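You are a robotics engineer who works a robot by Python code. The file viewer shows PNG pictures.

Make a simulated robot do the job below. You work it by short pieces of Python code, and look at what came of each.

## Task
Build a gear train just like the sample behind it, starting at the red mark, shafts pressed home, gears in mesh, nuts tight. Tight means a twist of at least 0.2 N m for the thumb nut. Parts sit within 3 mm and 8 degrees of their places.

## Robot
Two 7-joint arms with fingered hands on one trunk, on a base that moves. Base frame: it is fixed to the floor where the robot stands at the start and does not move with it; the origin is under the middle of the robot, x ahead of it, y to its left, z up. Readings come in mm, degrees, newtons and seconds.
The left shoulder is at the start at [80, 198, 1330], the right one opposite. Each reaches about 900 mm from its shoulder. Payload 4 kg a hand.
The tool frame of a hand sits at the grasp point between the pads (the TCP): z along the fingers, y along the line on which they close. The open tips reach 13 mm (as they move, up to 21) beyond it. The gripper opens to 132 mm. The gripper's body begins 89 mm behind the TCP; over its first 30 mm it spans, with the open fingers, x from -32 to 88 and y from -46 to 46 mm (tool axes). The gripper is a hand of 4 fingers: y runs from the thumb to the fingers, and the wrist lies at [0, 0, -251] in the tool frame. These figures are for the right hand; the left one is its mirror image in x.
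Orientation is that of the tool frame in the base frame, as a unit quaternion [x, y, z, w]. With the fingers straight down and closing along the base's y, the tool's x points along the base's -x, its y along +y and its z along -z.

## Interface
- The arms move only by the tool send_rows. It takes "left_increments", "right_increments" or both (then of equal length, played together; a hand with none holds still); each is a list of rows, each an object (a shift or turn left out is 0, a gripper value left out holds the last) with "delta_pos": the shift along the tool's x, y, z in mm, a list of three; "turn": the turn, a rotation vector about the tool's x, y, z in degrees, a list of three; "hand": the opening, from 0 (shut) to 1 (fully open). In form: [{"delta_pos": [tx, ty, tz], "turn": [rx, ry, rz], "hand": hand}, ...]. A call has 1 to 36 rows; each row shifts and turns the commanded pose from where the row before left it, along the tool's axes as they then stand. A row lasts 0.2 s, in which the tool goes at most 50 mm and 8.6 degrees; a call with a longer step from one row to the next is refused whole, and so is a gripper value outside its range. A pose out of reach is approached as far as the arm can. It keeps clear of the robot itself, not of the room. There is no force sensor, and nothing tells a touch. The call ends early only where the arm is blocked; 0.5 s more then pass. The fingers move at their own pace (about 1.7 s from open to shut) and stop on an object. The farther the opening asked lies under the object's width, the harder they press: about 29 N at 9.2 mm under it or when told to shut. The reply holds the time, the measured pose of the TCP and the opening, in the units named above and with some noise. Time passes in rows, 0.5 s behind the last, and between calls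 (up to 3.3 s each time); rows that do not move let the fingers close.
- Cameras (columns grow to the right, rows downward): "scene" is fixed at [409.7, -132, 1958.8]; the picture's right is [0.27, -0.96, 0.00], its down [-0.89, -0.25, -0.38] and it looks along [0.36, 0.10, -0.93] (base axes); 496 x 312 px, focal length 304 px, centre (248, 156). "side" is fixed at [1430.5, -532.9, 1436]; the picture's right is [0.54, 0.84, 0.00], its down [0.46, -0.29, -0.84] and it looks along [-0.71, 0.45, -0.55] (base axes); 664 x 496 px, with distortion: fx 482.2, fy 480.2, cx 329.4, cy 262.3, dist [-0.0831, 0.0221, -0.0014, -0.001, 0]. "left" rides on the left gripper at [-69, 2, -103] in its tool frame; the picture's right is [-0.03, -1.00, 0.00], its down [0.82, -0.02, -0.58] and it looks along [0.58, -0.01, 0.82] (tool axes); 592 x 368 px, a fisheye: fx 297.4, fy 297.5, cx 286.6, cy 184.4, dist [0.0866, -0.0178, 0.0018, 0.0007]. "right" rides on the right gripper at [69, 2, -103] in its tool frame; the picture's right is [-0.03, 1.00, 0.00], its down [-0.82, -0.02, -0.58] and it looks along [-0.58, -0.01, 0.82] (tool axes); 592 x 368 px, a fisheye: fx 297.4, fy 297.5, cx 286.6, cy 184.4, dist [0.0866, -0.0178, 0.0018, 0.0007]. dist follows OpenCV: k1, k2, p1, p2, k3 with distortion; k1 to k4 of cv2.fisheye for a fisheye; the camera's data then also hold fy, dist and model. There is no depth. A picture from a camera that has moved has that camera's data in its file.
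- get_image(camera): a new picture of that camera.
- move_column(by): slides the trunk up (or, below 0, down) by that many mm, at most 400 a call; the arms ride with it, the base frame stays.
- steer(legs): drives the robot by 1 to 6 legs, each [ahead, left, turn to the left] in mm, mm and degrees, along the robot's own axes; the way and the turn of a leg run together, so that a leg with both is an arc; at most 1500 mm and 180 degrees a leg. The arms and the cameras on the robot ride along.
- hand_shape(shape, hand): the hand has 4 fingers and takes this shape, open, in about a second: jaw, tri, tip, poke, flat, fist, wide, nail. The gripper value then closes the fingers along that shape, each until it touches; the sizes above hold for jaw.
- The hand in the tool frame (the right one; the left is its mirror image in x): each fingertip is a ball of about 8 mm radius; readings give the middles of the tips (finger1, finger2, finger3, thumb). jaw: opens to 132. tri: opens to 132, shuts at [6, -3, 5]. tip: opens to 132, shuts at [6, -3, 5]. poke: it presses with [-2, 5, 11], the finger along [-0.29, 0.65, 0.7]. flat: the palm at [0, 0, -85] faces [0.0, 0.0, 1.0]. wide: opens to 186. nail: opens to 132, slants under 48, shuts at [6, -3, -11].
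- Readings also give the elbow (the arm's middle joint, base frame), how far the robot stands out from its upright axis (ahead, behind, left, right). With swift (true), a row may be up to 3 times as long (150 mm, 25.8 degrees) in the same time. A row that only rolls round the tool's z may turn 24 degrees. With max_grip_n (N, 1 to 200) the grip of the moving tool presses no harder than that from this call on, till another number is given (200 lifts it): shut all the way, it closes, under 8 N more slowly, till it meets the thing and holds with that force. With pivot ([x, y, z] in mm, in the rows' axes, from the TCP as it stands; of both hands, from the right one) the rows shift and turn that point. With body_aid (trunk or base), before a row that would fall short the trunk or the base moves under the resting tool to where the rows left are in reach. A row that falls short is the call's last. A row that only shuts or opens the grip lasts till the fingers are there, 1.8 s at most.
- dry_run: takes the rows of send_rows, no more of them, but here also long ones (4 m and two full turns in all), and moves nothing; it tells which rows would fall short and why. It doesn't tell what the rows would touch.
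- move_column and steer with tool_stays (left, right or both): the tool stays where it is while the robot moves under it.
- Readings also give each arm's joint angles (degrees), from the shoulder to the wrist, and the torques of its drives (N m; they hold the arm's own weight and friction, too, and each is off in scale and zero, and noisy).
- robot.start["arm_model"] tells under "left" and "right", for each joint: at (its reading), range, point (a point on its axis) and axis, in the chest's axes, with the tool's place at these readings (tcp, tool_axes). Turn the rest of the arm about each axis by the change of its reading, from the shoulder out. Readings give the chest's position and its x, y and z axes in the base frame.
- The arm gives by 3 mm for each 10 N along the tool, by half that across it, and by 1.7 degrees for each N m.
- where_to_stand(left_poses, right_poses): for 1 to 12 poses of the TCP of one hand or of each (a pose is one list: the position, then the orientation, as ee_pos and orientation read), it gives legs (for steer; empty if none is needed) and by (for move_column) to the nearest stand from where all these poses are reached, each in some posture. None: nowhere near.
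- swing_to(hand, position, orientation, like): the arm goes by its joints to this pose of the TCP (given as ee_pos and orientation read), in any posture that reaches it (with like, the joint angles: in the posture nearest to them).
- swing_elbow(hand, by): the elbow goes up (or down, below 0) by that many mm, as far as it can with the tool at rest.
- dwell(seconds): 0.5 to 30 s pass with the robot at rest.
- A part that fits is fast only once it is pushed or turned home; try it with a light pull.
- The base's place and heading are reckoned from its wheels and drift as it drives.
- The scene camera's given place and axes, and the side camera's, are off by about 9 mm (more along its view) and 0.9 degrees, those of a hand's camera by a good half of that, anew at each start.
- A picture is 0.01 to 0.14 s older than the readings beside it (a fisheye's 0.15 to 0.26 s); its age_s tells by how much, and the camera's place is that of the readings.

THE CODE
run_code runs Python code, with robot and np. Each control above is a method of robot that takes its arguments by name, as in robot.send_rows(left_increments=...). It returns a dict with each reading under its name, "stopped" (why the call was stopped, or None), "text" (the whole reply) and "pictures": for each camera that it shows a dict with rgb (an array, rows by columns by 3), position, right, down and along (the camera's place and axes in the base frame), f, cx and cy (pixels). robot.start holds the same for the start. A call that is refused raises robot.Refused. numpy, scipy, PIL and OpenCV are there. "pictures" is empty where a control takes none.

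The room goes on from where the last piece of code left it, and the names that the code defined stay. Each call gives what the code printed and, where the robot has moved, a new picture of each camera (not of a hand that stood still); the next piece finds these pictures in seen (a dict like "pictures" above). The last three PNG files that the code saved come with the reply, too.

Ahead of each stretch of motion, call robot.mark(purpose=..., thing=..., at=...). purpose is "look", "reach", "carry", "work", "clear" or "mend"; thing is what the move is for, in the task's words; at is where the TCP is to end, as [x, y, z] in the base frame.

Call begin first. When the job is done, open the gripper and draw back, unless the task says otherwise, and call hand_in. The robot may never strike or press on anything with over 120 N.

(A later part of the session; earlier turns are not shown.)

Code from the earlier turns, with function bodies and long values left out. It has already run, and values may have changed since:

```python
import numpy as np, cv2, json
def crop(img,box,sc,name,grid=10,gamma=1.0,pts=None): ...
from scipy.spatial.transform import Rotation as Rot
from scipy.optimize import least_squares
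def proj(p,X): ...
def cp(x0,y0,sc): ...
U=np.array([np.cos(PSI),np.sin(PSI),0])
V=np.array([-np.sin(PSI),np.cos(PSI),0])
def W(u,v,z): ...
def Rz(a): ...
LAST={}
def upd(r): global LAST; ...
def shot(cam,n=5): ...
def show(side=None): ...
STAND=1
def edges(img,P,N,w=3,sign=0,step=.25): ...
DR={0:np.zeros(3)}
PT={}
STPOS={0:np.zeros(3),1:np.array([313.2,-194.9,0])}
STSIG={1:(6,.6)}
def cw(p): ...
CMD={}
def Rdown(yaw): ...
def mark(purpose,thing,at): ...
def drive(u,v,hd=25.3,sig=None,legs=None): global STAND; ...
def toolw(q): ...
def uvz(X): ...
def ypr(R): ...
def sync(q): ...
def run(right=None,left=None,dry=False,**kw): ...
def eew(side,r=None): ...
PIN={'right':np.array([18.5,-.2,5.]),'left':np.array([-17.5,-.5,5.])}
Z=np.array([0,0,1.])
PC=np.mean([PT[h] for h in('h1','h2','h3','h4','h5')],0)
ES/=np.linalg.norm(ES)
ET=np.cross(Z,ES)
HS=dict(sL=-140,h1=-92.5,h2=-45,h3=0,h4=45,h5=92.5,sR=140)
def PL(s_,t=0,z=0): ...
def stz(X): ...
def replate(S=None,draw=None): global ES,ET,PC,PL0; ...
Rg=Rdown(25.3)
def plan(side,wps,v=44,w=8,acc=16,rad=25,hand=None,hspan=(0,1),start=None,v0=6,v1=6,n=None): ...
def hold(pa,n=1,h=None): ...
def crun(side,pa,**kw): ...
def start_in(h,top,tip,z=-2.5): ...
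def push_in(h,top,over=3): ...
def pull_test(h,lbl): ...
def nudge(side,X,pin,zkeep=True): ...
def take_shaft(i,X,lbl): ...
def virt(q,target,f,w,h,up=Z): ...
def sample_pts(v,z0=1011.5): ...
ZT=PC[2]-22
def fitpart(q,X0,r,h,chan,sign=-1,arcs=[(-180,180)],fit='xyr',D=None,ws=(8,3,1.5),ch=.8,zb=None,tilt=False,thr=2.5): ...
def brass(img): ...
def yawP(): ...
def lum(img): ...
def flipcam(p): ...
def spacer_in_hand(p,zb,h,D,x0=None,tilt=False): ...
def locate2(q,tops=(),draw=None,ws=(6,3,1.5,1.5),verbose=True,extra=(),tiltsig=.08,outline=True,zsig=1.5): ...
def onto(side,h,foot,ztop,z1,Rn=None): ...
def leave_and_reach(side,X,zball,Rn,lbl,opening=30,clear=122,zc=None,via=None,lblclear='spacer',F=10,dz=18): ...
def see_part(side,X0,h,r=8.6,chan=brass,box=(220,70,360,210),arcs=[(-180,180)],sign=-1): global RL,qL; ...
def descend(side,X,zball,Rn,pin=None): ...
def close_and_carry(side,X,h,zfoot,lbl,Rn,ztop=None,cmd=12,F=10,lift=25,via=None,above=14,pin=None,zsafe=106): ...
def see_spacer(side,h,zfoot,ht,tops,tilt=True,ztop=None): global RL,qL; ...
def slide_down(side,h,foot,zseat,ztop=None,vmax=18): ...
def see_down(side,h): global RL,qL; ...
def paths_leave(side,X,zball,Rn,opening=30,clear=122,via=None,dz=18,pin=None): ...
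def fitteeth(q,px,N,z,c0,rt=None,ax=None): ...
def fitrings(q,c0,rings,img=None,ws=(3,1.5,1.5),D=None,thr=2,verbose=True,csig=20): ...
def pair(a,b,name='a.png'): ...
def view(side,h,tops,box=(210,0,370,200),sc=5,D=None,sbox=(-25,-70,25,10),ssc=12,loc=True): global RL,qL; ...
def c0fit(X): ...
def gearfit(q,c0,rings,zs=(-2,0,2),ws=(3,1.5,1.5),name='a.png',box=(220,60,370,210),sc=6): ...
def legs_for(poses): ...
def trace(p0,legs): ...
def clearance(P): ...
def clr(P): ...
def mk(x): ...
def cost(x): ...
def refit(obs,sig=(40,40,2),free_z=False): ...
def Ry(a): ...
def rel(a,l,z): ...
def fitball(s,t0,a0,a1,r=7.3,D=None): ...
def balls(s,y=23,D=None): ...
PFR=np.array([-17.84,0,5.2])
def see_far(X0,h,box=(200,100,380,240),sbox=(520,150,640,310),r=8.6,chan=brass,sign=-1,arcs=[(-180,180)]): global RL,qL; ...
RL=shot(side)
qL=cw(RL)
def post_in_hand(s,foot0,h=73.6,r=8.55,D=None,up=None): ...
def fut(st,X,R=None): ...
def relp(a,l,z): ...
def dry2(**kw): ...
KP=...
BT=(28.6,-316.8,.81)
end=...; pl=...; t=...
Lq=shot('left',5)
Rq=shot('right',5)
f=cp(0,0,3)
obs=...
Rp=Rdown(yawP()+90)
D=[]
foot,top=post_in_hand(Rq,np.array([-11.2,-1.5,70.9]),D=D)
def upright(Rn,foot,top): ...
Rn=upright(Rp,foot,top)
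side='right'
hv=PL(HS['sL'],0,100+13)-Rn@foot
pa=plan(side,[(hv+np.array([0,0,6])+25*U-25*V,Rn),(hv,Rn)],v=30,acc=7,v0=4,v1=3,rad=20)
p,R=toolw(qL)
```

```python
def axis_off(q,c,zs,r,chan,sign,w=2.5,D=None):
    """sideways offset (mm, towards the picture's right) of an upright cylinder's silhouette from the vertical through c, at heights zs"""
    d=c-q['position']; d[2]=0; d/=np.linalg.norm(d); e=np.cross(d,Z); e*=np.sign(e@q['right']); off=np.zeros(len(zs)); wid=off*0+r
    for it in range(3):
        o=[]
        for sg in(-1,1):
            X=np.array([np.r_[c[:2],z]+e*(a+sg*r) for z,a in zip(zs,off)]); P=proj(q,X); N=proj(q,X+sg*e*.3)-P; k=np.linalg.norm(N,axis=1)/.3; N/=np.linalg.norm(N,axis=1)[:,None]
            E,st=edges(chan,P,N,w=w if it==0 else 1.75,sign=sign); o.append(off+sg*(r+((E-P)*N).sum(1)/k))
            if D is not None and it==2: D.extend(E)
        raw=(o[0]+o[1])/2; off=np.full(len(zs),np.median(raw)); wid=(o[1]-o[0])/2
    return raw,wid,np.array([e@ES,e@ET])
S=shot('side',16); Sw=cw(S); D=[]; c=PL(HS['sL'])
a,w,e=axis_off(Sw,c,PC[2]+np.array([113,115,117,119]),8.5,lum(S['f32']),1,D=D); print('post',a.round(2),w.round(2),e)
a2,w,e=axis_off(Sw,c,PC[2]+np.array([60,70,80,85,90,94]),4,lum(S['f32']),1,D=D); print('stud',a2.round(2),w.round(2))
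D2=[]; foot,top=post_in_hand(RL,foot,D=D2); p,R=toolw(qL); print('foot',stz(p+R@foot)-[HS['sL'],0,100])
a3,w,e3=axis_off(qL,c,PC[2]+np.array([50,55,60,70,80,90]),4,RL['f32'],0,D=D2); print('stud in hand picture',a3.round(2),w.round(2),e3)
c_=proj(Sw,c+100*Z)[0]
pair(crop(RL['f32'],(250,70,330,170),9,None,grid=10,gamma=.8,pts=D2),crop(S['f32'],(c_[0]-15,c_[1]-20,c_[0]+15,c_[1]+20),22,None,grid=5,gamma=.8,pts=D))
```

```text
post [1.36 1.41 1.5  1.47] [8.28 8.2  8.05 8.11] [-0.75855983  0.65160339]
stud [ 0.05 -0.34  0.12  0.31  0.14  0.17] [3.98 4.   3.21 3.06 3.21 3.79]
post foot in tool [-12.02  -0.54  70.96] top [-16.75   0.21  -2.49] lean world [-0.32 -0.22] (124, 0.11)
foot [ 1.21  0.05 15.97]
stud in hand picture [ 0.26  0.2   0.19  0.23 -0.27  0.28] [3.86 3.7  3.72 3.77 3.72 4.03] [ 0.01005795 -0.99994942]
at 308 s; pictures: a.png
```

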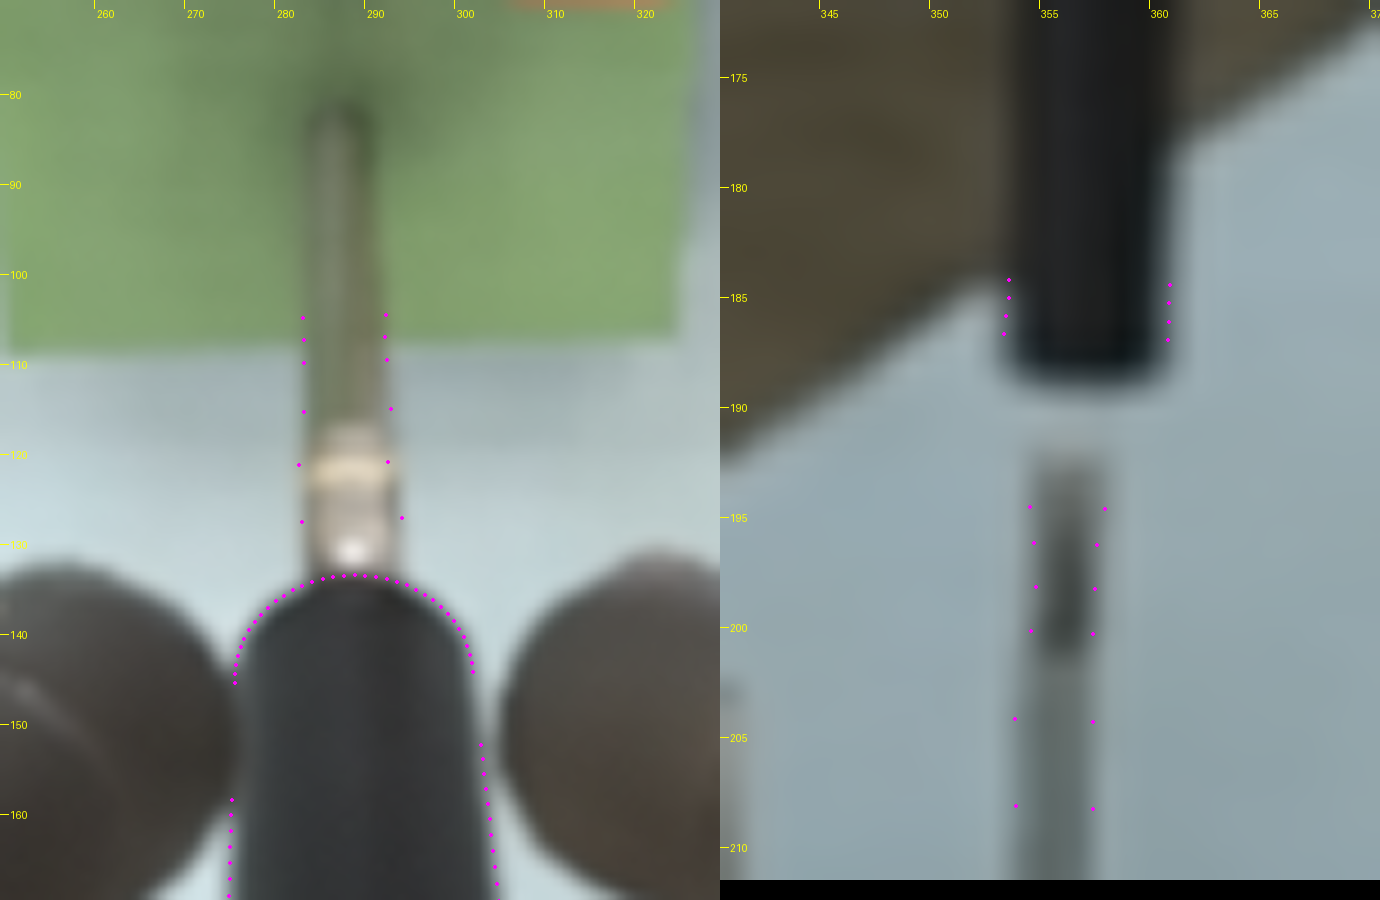

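```python
pc,Rc=CMD[side]; p1=pc+1.5*ES-.27*ET
run(**{side:[(p1-3*Z,Rc,None),(p1-6*Z,Rc,None),(p1-7.3*Z,Rc,None),(p1-7.3*Z,Rc,None)]})
def see_post(h,zs,tops):
    global RL,qL,foot,top
    RL=shot(side); qL=locate2(cw(RL),tops=tops); p,R=toolw(qL)
    S=shot('side',16); Sw=cw(S); D=[]; c=PL(HS[h])
    a,w,e=axis_off(Sw,c,PC[2]+np.array(zs),8.3,lum(S['f32']),1,D=D); print('post',a.round(2),w.round(2),e)
    a2,w,e=axis_off(Sw,c,PC[2]+np.array([60,70,80,85,90]),3.7,lum(S['f32']),1,D=D); print('stud',a2.round(2),w.round(2))
    D2=[]; foot,top=post_in_hand(RL,foot,D=D2); ft=stz(p+R@foot)-[HS[h],0,100]; print('foot',ft.round(2))
    a3,w,e3=axis_off(qL,c,PC[2]+np.array([45,50,55,60,70,80]),3.8,RL['f32'],0,D=D2); print('stud in hand picture',a3.round(2),w.round(2),e3)
    t=ft[1]-np.median(a3)*e3[1]; s=(np.median(a)-np.median(a2)-e[1]*t)/e[0]; print('rel s,t',round(s,2),round(t,2))
    c_=proj(Sw,c+100*Z)[0]
    pair(crop(RL['f32'],(250,60,330,170),8,None,grid=10,gamma=.8,pts=D2),crop(S['f32'],(c_[0]-15,c_[1]-20,c_[0]+15,c_[1]+20),22,None,grid=5,gamma=.8,pts=D))
    return s,t
s_,t_=see_post('sL',[106,108,110,112],('h1',))
```

```text
right t 308.5 cmd [ 597.8 -232.  1057.5] ee-cmd [ 0.2 -1.5 -1.9] yaw 93.45 tilt [1.21 3.73] w 10.7 chest 1388.5 stop None tq [0.59, 4.26, 11.67, 6.24]
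locate n [61, 51, 28] med [0.13, 0.1, 0.09] shift [-0.42  0.48  2.85] [0.33 0.03 0.3 ] bias [ 0.75  0.39 -0.29] sig [0.12 0.28 0.71]
post [0.04 0.08 0.08 0.22] [8.26 8.25 8.26 8.27] [-0.75855983  0.65160339]
stud [ 0.04 -0.31  0.11  0.22  0.14] [3.95 4.04 3.21 3.13 3.25]
post foot in tool [-12.26  -1.53  70.97] top [-16.83   0.3   -2.47] lean world [-1.06 -0.49] (121, 0.09)
foot [2.72 1.68 8.57]
stud in hand picture [0.04 0.06 0.09 0.07 0.13 0.08] [3.75 3.76 3.81 3.88 3.78 4.38] [ 0.01795745 -0.99983875]
rel s,t 1.54 1.76
at 309 s; pictures: scene, right, side, a.png
```

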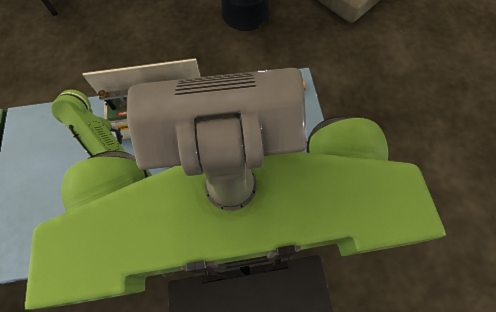

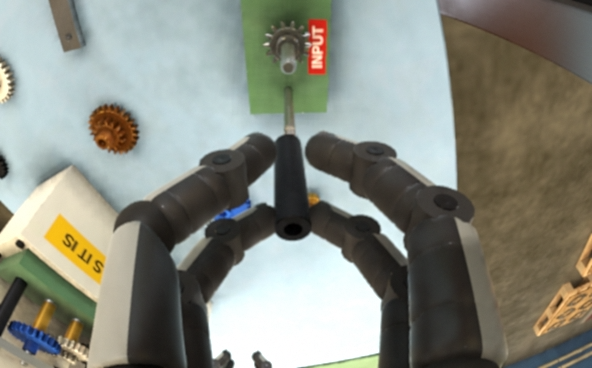

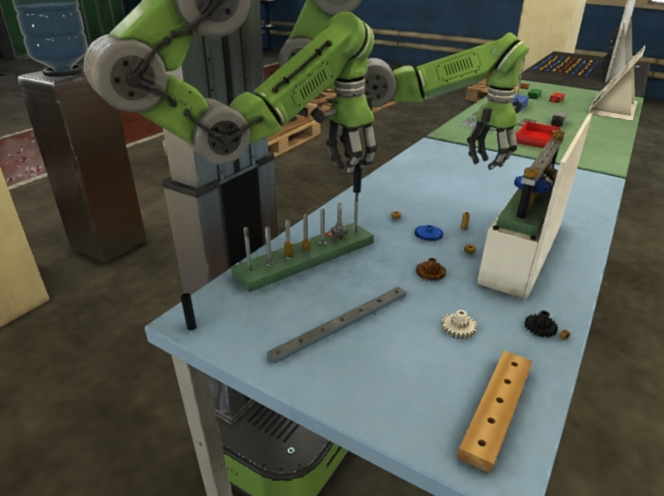

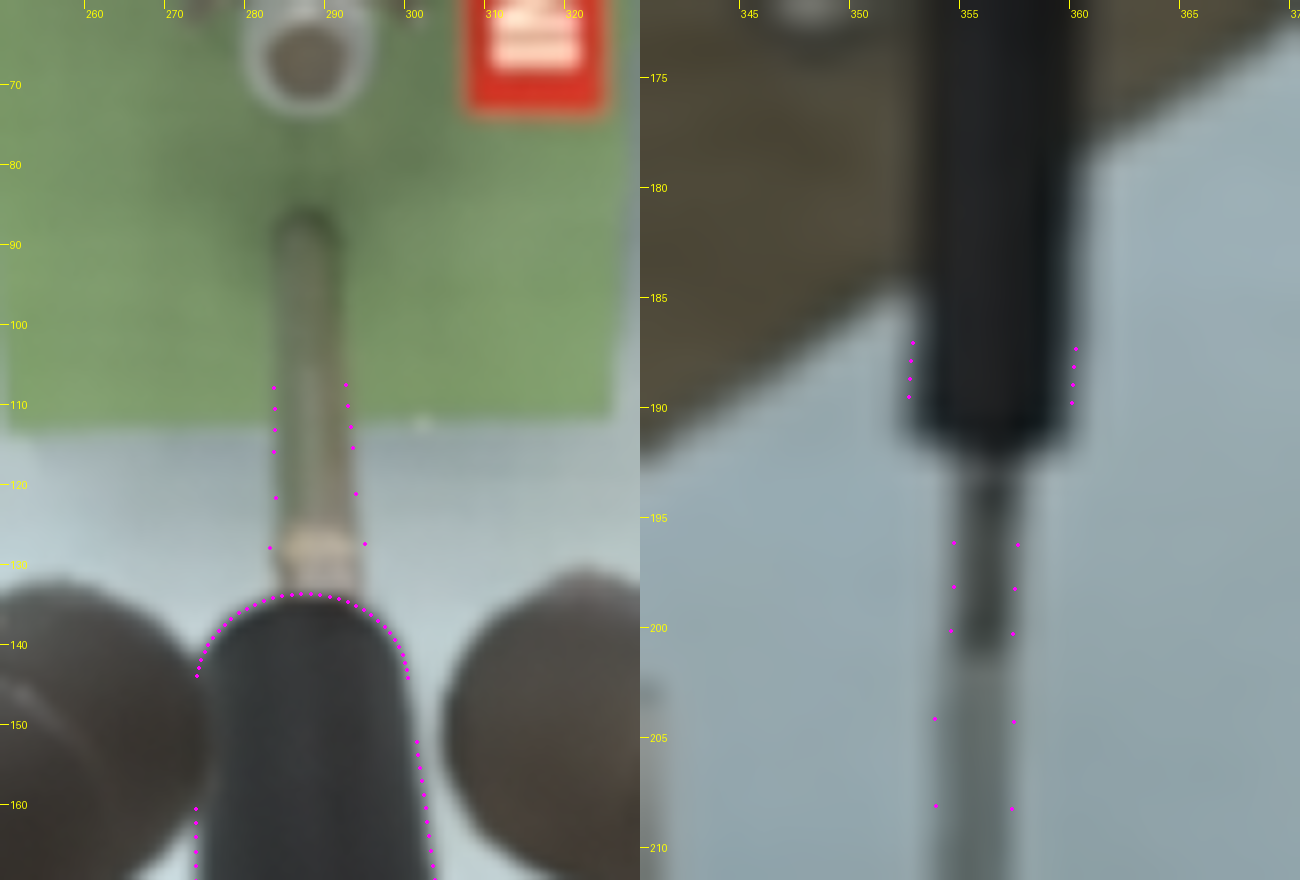

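```python
pc,Rc=CMD[side]; p1=pc-.9*ES-1.6*ET-.8*Z
run(**{side:[(p1,Rc,None),(p1,Rc,None)]})
s_,t_=see_post('sL',[105,107,109,111],('h1',))
```

```text
right t 309.1 cmd [ 596.6 -230.6 1056.7] ee-cmd [ 0.9 -2.3 -2.5] yaw 93.45 tilt [1.21 3.73] w 10.7 chest 1388.5 stop None tq [0.18, 4.35, 11.73, 6.24]
locate n [67, 51, 28] med [0.09, 0.14, 0.1] shift [0.98 0.14 3.19] [0.42 0.18 0.22] bias [ 0.88  0.32 -0.27] sig [0.13 0.27 0.69]
post [-0.48 -0.44 -0.42 -0.45] [8.51 8.45 8.38 8.34] [-0.75855983  0.65160339]
stud [ 0.04 -0.27  0.11  0.21  0.16] [3.94 4.   3.2  3.09 3.2 ]
post foot in tool [-12.09  -0.87  70.96] top [-16.75  -0.19  -2.49] lean world [-0.42 -0.34] (123, 0.09)
foot [ 1.93 -0.92  6.67]
stud in hand picture [0.24 0.08 0.04 0.17 0.27 0.19] [3.98 3.74 3.67 3.78 3.86 4.18] [-0.00444769 -0.99999011]
rel s,t 0.1 -0.74
at 309 s; pictures: scene, side, a.png
```

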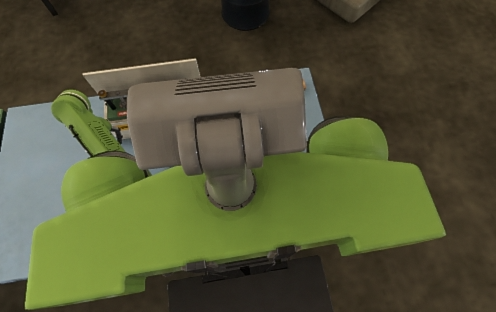

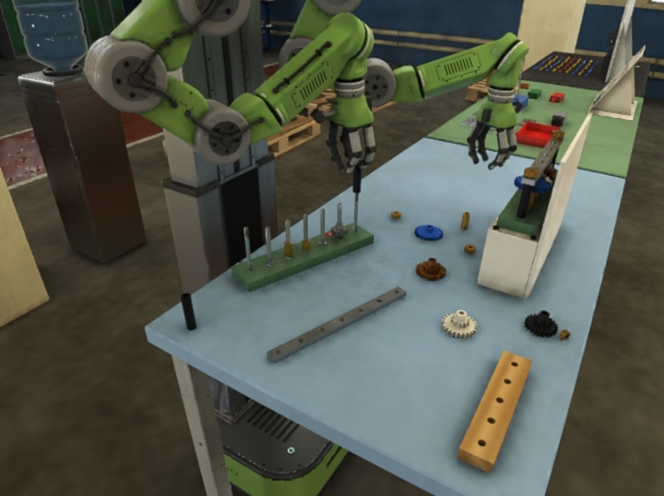

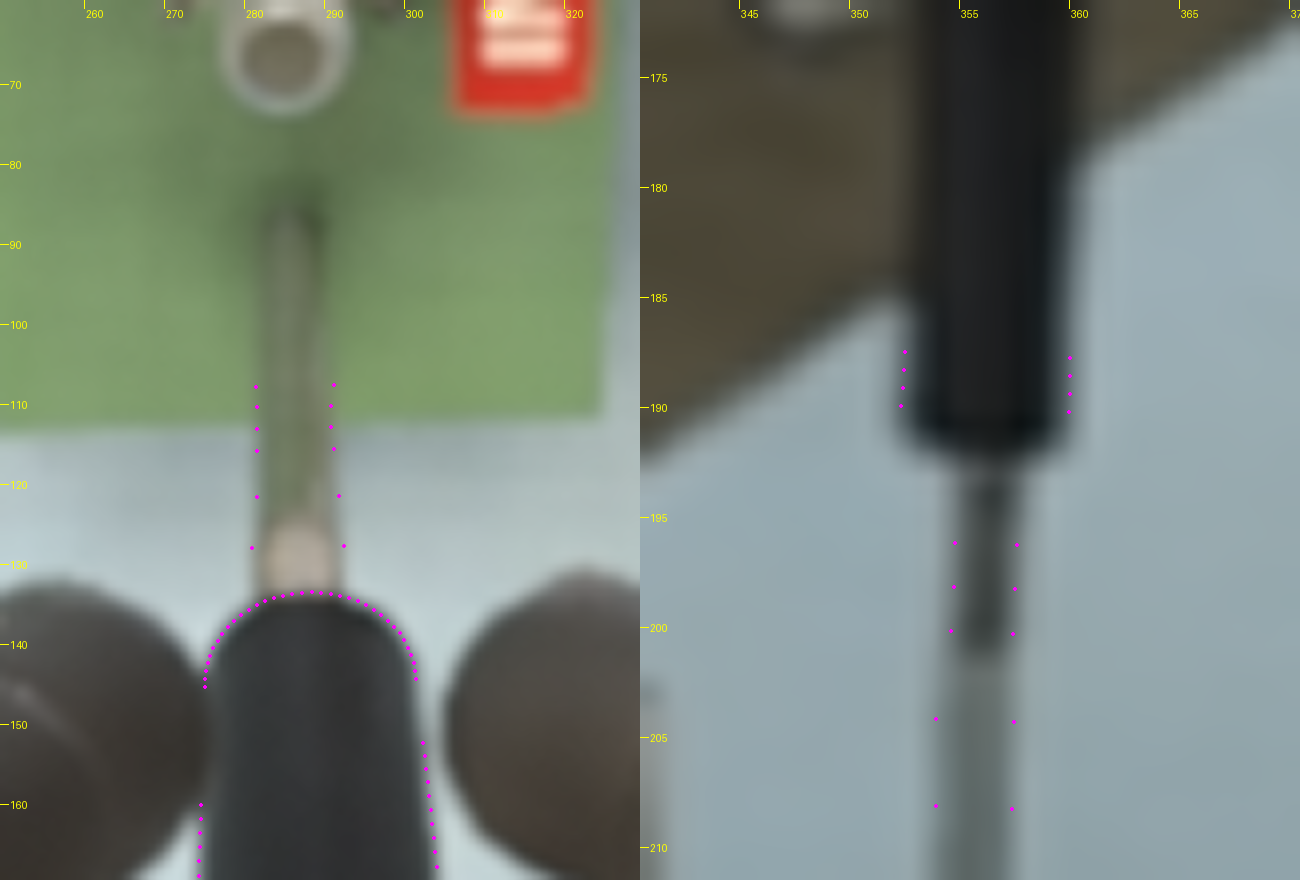

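```python
pc,Rc=CMD[side]; p1=pc+.4*ET
run(**{side:[(p1-z*Z,Rc,None) for z in(1.5,3.5,5.5,7.5,10,10)]})
s_,t_=see_post('sL',[95,97,99,101],('h1',))
```

```text
right t 310.7 cmd [ 597.  -230.7 1046.7] ee-cmd [ 0.8 -1.4 -1.4] yaw 93.45 tilt [1.1  3.69] w 10.6 chest 1388.5 stop None tq [0.35, 4.56, 11.53, 6.62]
locate n [59, 51, 28] med [0.1, 0.18, 0.43] shift [1.04 0.71 2.  ] [0.83 0.14 0.09] bias [0.72 0.19 0.47] sig [0.2  0.29 0.67]
post [-0.24 -0.28 -0.32 -0.31] [8.48 8.56 8.56 8.51] [-0.75855983  0.65160339]
stud [ 0.03 -0.31  0.14  0.29 -0.44] [3.96 4.04 3.14 2.97 4.31]
post foot in tool [-11.91  -0.58  70.95] top [-16.62  -0.5   -2.5 ] lean world [ 0.17 -0.18] (124, 0.09)
foot [ 2.56 -0.78 -3.84]
stud in hand picture [0.12 0.24 0.25 0.22 0.1  0.22] [3.84 4.04 4.02 3.95 3.78 4.43] [ 4.28002948e-04 -9.99999908e-01]
rel s,t -0.04 -0.56
at 311 s; pictures: scene, right, side, a.png
```

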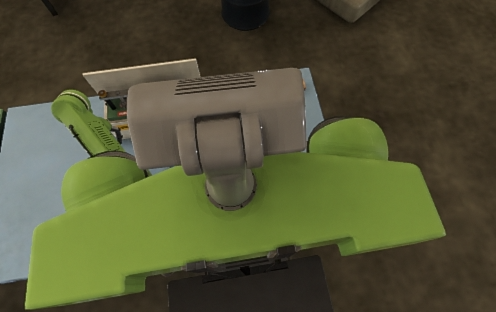

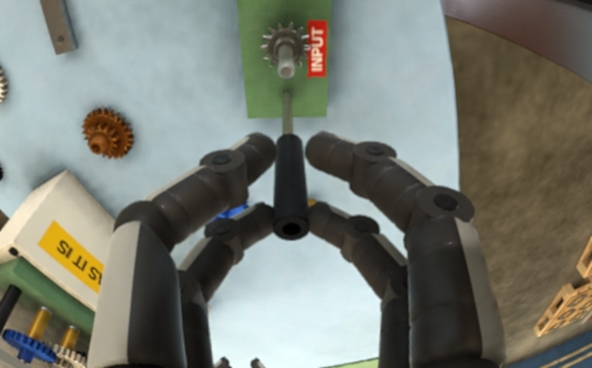

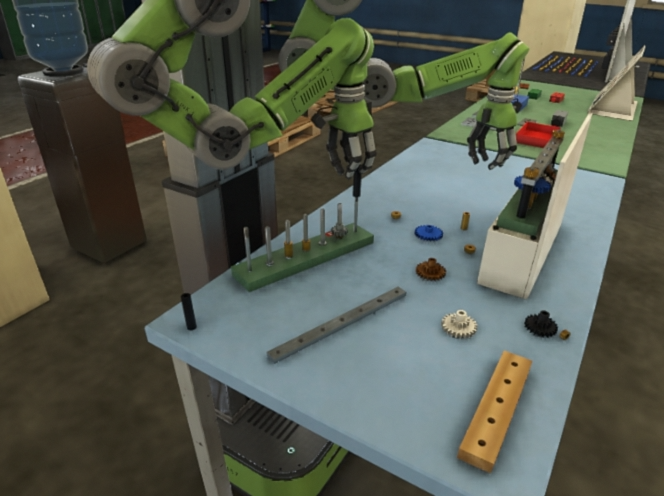

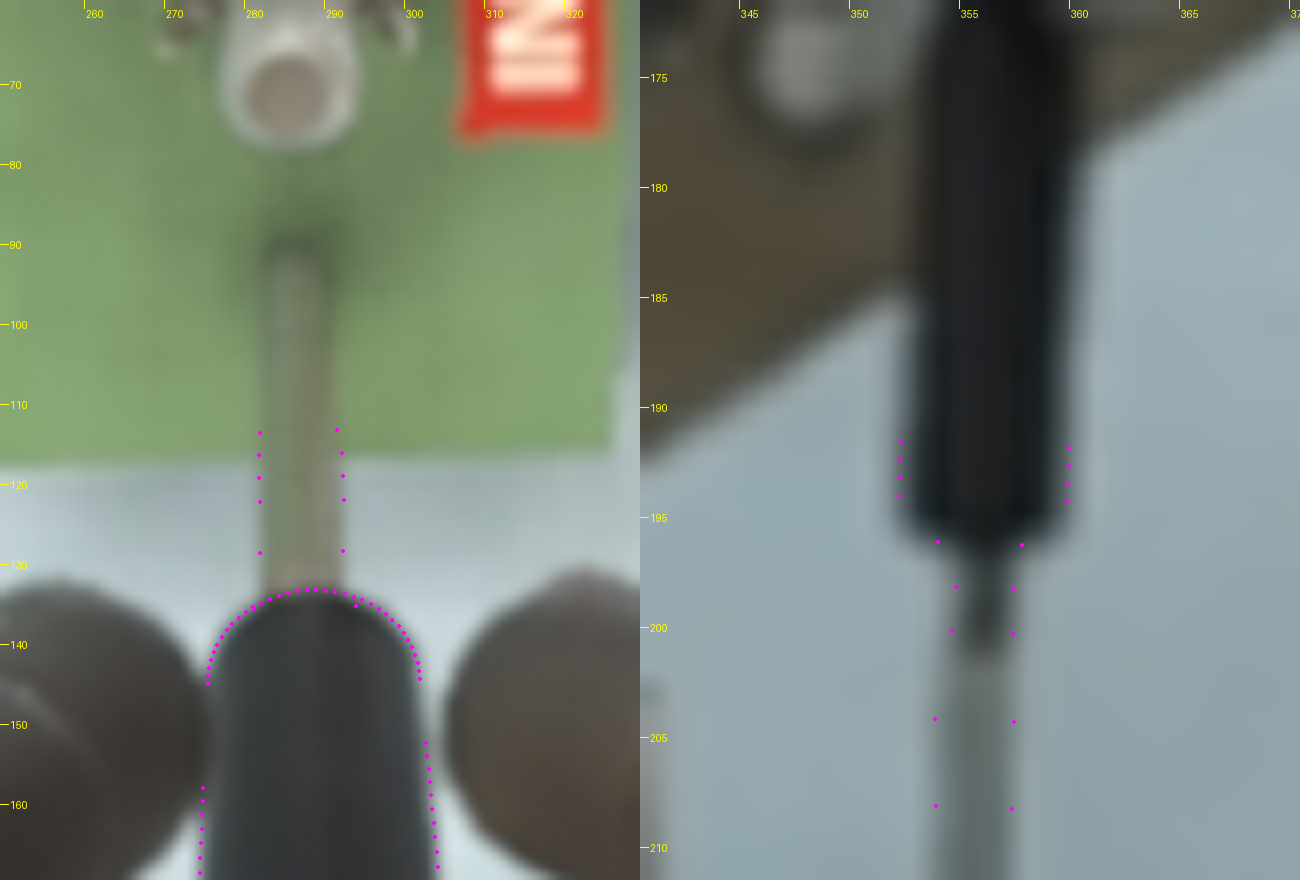

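```python
pc,Rc=CMD[side]; p1=pc+.3*ET
crun(side,hold(plan(side,[(p1-90.5*Z,Rc)],v=16,v0=4,v1=3,acc=6)))
see_down(side,'sL')
```

```text
right t 312.6 cmd [ 597.3 -230.8  956.2] ee-cmd [-0.1 -1.3 -1.9] yaw 93.45 tilt [1.21 3.73] w 10.9 chest 1392.0 stop None tq [-0.17, 4.51, 10.93, 6.77]
[[17.7, 12.8, 5.9], [-17.8, 12.9, 5.1], [-18.1, -13.8, 5.2], [18.0, -12.8, 5.2]]
at 313 s; pictures: scene, right, side, a.png
```

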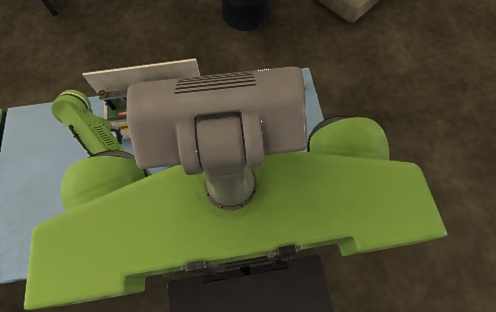

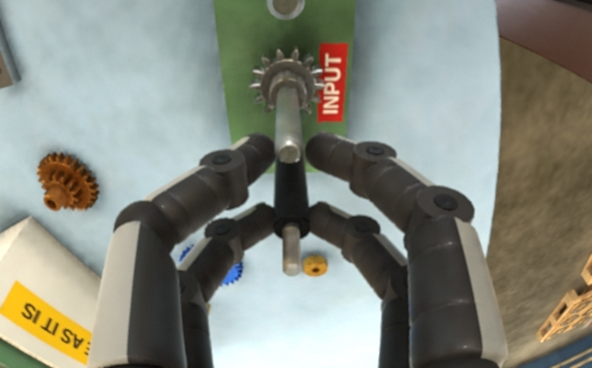

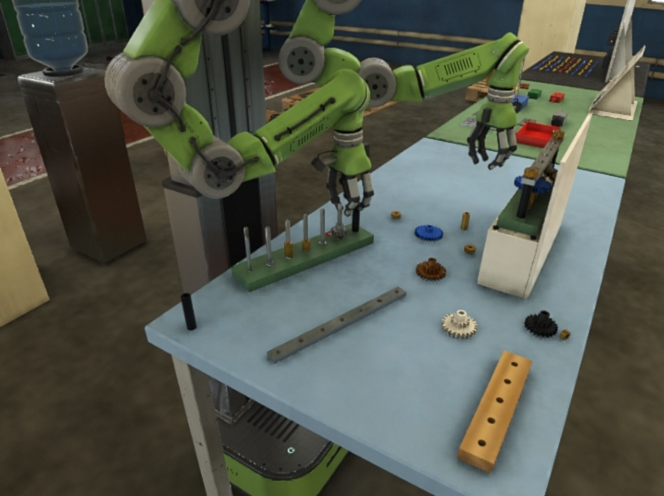

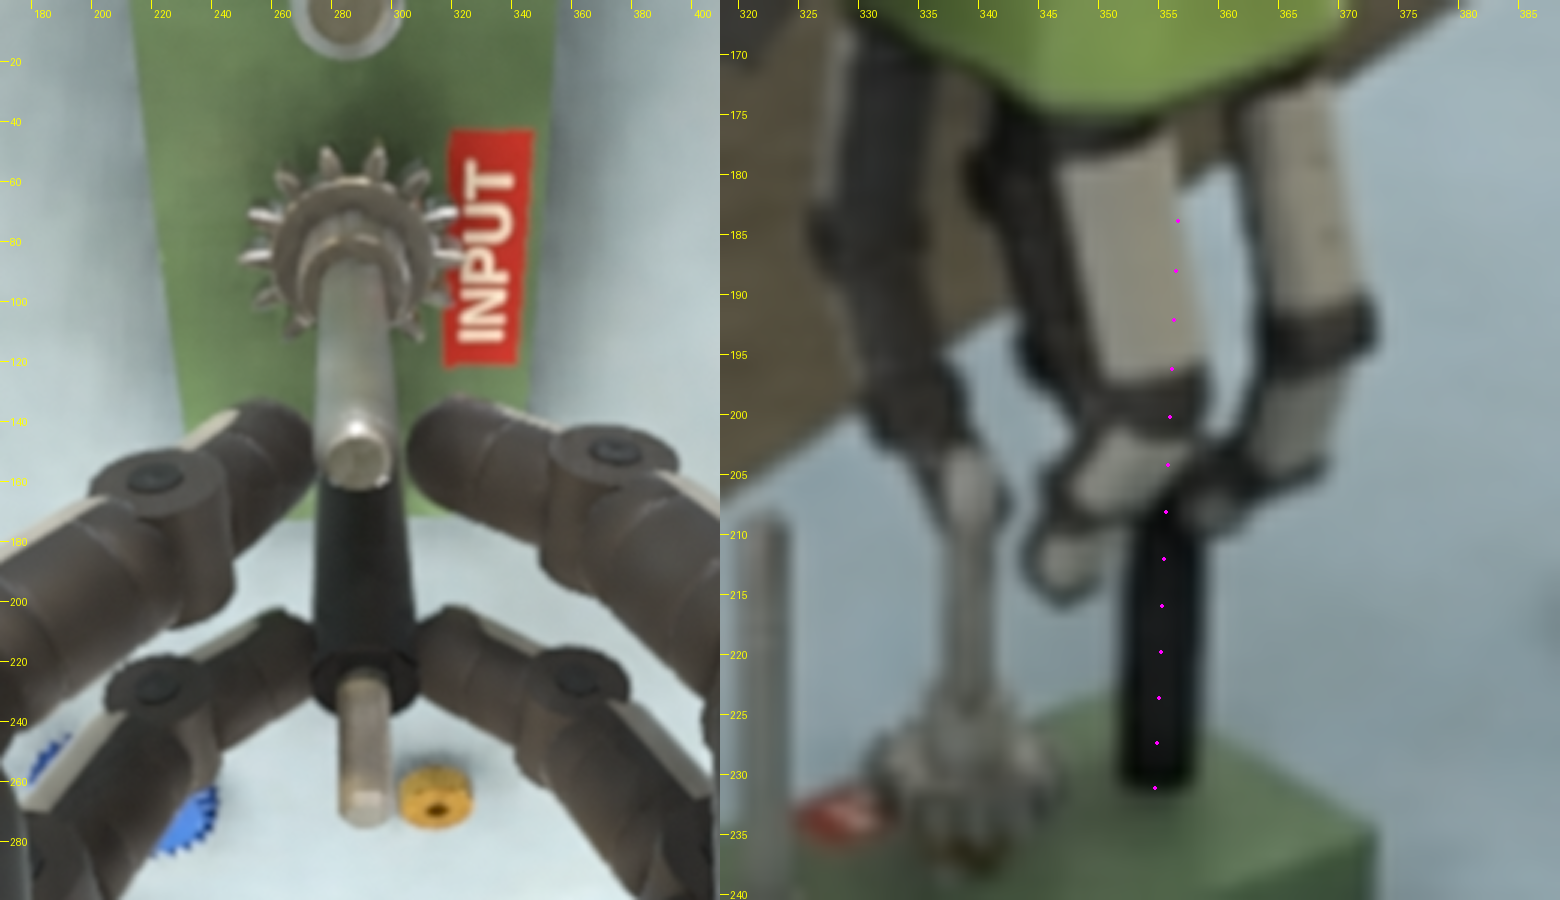

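```python
from scipy.spatial import ConvexHull
def cylpts(c,ax,r,h,n=72):
    ax=ax/np.linalg.norm(ax); e1=np.cross(ax,Z if abs(ax[2])<.9 else U); e1/=np.linalg.norm(e1); e2=np.cross(ax,e1); a=np.linspace(0,2*np.pi,n,endpoint=False); ring=np.outer(np.cos(a),e1)+np.outer(np.sin(a),e2)
    return np.r_[c+ax*h/2+(r-.6)*ring,c-ax*h/2+(r-.6)*ring,c+ax*(h/2-.6)+r*ring,c-ax*(h/2-.6)+r*ring]
def support(P,dirs): return (P@dirs.T).max(0)
def fithull(views,model,x0,sig,ws=(3,1.5,1.5),D=None,sign=-1,thr=2.5):
    """convex silhouette fit; views: (camera, channel, keep(points)->mask or None)"""
    x=np.array(x0,float); a=np.linspace(0,2*np.pi,48,endpoint=False); dirs=np.c_[np.cos(a),np.sin(a)]
    for w in ws:
        obs=[]
        for q,ch,keep in views:
            P=proj(q,model(x)); Hh=P[ConvexHull(P).vertices]; L=np.linalg.norm(np.roll(Hh,-1,0)-Hh,axis=1); s=np.r_[0,np.cumsum(L)]; t=np.linspace(0,s[-1],60,endpoint=False); Hc=np.r_[Hh,Hh[:1]]
            g=lambda t_:np.c_[np.interp(t_%s[-1],s,Hc[:,0]),np.interp(t_%s[-1],s,Hc[:,1])]
            Q=g(t); T=g(t+.3)-g(t-.3); T/=np.linalg.norm(T,axis=1)[:,None]; N=np.c_[T[:,1],-T[:,0]]
            E,st=edges(ch,Q,N,w=w+.5,sign=sign); ok=st>thr
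            if keep is not None: ok&=keep(Q)
            obs.append((q,E[ok],N[ok]))
        f=lambda x_:np.r_[np.concatenate([(support(proj(q,model(x_)),N)-(E*N).sum(1))/.3 for q,E,N in obs]),(x_-x0)/sig]
        r=least_squares(f,x,loss='cauchy',f_scale=1 if w<2.5 else 3,diff_step=None,x_scale=np.minimum(sig,1)); x=r.x
    if D is not None:
        for q,E,N in obs: P=proj(q,model(x)); D.append(P[ConvexHull(P).vertices])
    return x,[len(o[1]) for o in obs],round(float(np.median(np.abs(r.fun[:-len(x)]))*.3),2)
def lying(x): return cylpts(W(x[0],x[1],ZT+9),np.cos(np.radians(x[2]))*U+np.sin(np.radians(x[2]))*V,x[3],10)
S=shot('side',24); Sw=cw(S)
for a0 in(-15,-35,-55):
    D=[]; x,n,e=fithull([(Sw,brass(S['f32']),None)],lying,[1096.5,-323.5,a0,8.7],np.array([5,5,30,.2]),D=D); print(x.round(2),n,e)
crop(S['f32'],(552,322,578,346),30,'a.png',grid=5,gamma=.8,pts=D[0]); XS=x
```

```text
[1095.56 -325.25  -19.79    7.27] [60] 0.2
[1095.69 -324.1   -25.03    6.44] [60] 0.19
[1095.56 -325.28  -19.65    7.26] [60] 0.18
at 313 s; pictures: a.png
```

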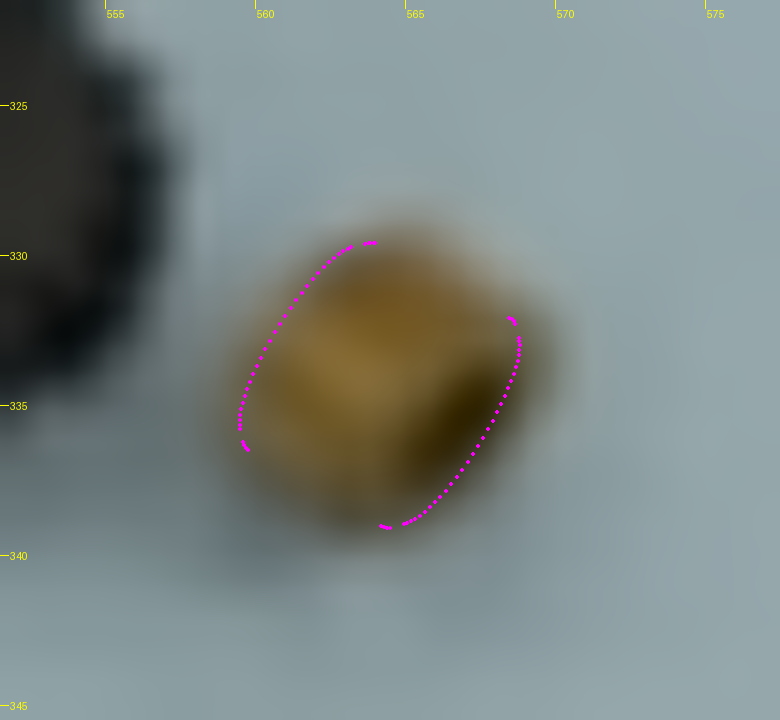

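```python
BT=(398.5,-296.7,-.41)
PT['sp10b']=W(1096,-324.5,ZT+9)
Rs=Rdown(181.3)@Ry(8)
def pin_at(X,R,pin): return np.array(X)-R@pin
up=(CMD['right'][0]+55*Z,CMD['right'][1])
Rsd=Rdown(181.3)@Ry(58)
for st in[(440,-297,0),(452,-297,0),(452,-315,0)]:
    F_=lambda X,R,pin=PFR: fut(st,pin_at(X,R,pin),R)
    pick=[F_(W(800,-380,980),Rdown(140)),F_(PT['sp10b']+40*Z,Rs),F_(PT['sp10b'],Rs),F_(PT['sp10b']+50*Z,Rs)]
    sd=[F_(W(960,-500,920),Rdown(190)@Ry(35)),F_(W(960,-520,ZT+9.6),Rdown(190)@Ry(58)),F_(W(960,-520,ZT+9.6),Rdown(190)@Ry(2))]
    h2=[F_(W(700,-350,1000),Rdown(130)),F_(PL(HS['h2'],0,110),Rp),F_(PL(HS['h2'],0,32),Rp),F_(PL(HS['h2'],0,115),Rp)]
    br=[F_(PT['brown']-3*Z,Rp,PIN['right']),F_(PL(HS['h2'],0,134),Rp,PIN['right']),F_(PL(HS['h2'],0,44),Rp,PIN['right'])]
    print(st,dry2(right=[up]+pick+sd+h2+br))
    for R_ in(Rg,Rp,Rdown(205)): print('    black',dry2(right=[up,pick[0],F_(PT['black']+20*Z,R_,PIN['right']),F_(PT['black']-3*Z,R_,PIN['right'])])[:140])
```

```text
(440, -297, 0) every row is in reach
    black every row is in reach
    black every row is in reach
    black every row is in reach
(452, -297, 0) every row is in reach
    black every row is in reach
    black every row is in reach
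    black every row is in reach
(452, -315, 0) every row is in reach
    black every row is in reach
    black every row is in reach
    black every row is in reach
at 313 s; pictures: scene, side
```

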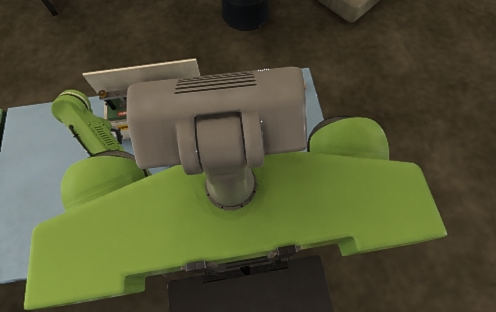

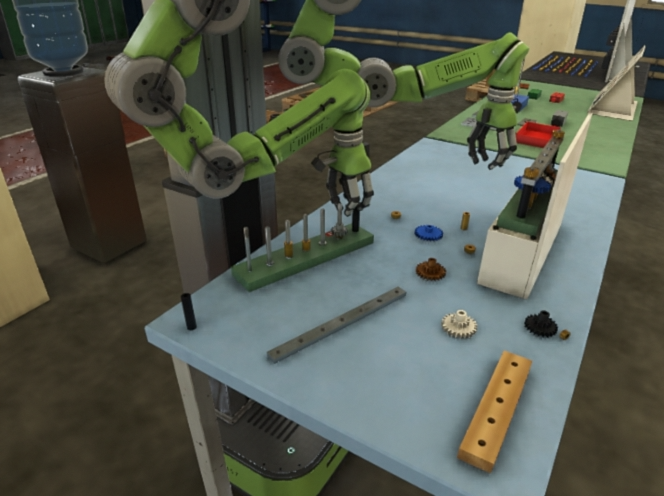

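```python
pl_,Rl_=CMD['left']; print(dry2(left=[(pl_-47*U,Rl_)]))
p,R=CMD[side]; p1=p-2.3*Z
mark('clear','post',np.r_[p[:2],PC[2]+124])
pa=[(p1,R,None),(p1,R,30/132)]+plan(side,[(np.r_[p[:2],PC[2]+122],R,25),(np.r_[p[:2],PC[2]+124]+60*U-30*V,R)],start=(p1,R),rad=12,v1=15)
crun(side,pa)
mark('mend','short spacer',PT['sp10b']+5*Z)
def drive2(legs,**kw):
    global STAND
    upd(robot.steer(legs=legs,**kw)); b1=np.array(LAST['robot x, y, heading']); STAND+=1; STPOS[STAND]=np.r_[b1[:2],0]; STSIG[STAND]=(5,.5)
    pv=DR[STAND-1]; dv=STPOS[STAND]-STPOS[STAND-1]; DR[STAND]=np.r_[pv[:2]+(Rz(pv[2])@dv-dv)[:2],pv[2]]
    for sd in CMD: CMD[sd]=eew(sd)
    x,y,h=b1; print('base',uvz(np.r_[x+DR[STAND][0],y+DR[STAND][1],0]),round(h+DR[STAND][2]-25.3,2),'stop',LAST['stopped'],'t',LAST['t'],[l for l in LAST['text'].split('\n') if 'short' in l],{sd:uvz(CMD[sd][0]) for sd in CMD})
drive2([[47,0,0]],tool_stays='left')
Rq=shot('right',5); Lq=shot('left',5)
crop(Rq['f32'],(0,0,592,368),3,'b.png',grid=20,gamma=.8,pts=proj(cw(Rq),np.array(KP)))
```

```text
every row is in reach
right t 314.8 cmd [ 657.3 -260.8 1005.9] ee-cmd [ 2.  -0.8 -2. ] yaw 93.61 tilt [1.06 3.8 ] w 29.0 chest 1392.0 stop None tq [0.1, 4.35, 10.74, 5.71]
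base [ 449.1 -301.7    0. ] -0.41 stop None t 316.5 [] {'left': array([ 814. ,   93.4, 1005.1]), 'right': array([ 705.9, -262.6, 1004.8])}
at 316 s; pictures: scene, right, side, b.png
```

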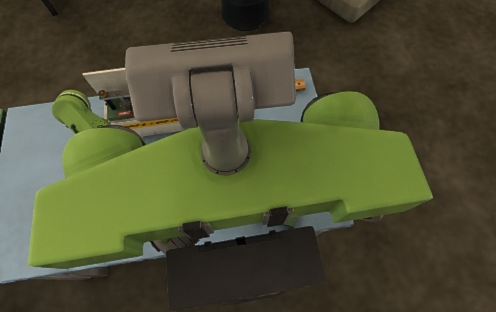

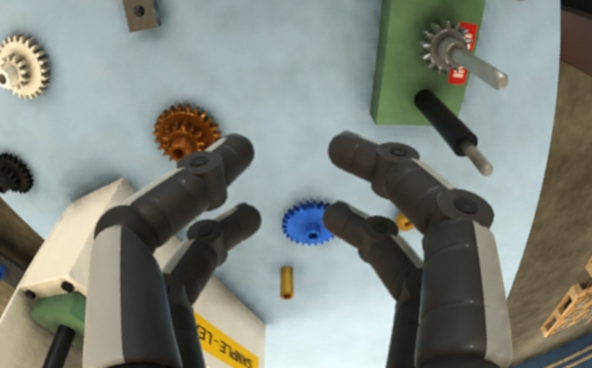

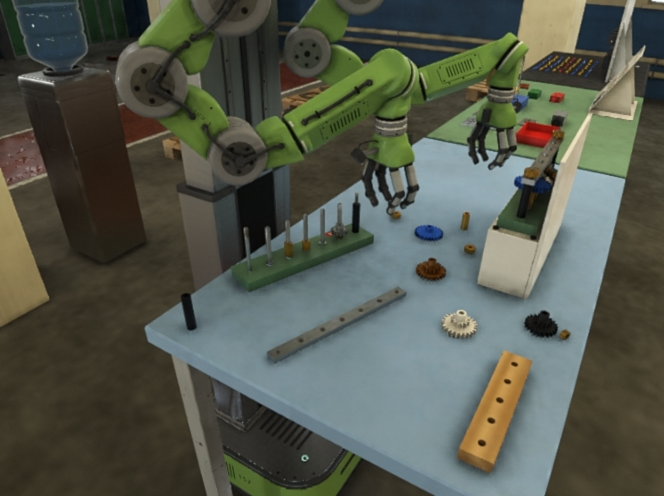

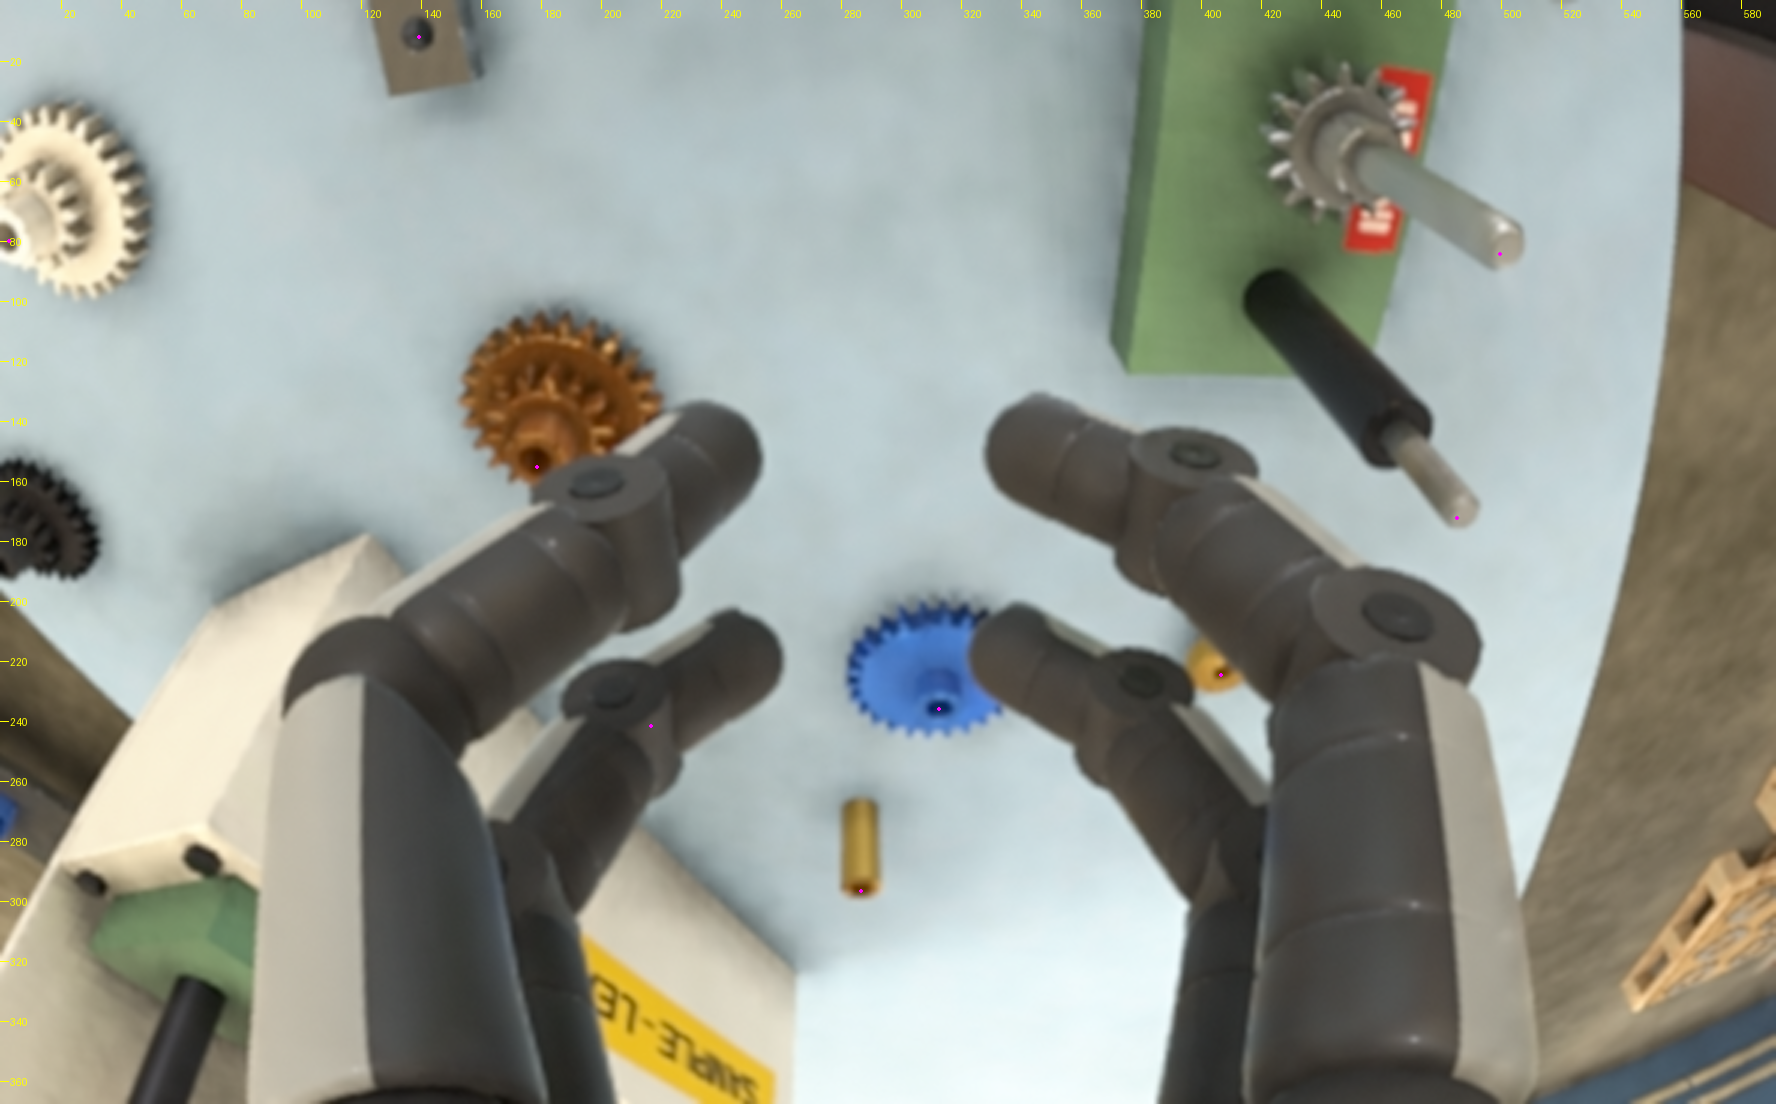

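```python
sync(cw(Rq))
hv=pin_at(PT['sp10b']+26*Z,Rs,PFR)
pa=plan(side,[(W(900,-370,975),Rdown(140)),(hv+25*Z-25*U-8*V,Rs),(hv,Rs)],rad=50,v1=4,hand=26/132)
crun(side,hold(pa))
RL=shot(side); qL=cw(RL); p,R=toolw(qL); print(uvz(p),uvz(eew(side)[0]),ypr(R),LAST['right_joint angles'])
crop(RL['f32'],(200,100,380,280),6,'a.png',grid=10,gamma=.7,pts=proj(qL,lying([1096,-324.5,-24,9])[:144:3]))
```

```text
sync right [ 704.8 -262.4 1005.4] yaw 93.48 tilt [1.28 3.73]
right t 320.1 cmd [1111.5 -331.4  902.5] ee-cmd [ 1.   0.9 -1.5] yaw -178.63 tilt [ 7.33 -3.22] w 25.7 chest 1394.5 stop None tq [0.87, 19.91, 13.3, 5.86]
[1112.3 -331.3  901.5] [1112.5 -330.5  901. ] yaw -178.59 tilt [ 7.23 -3.17] [-18.5, 45.9, 18.5, 16.3, 148.4, 88.9, -73.0]
at 320 s; pictures: scene, right, side, a.png
```

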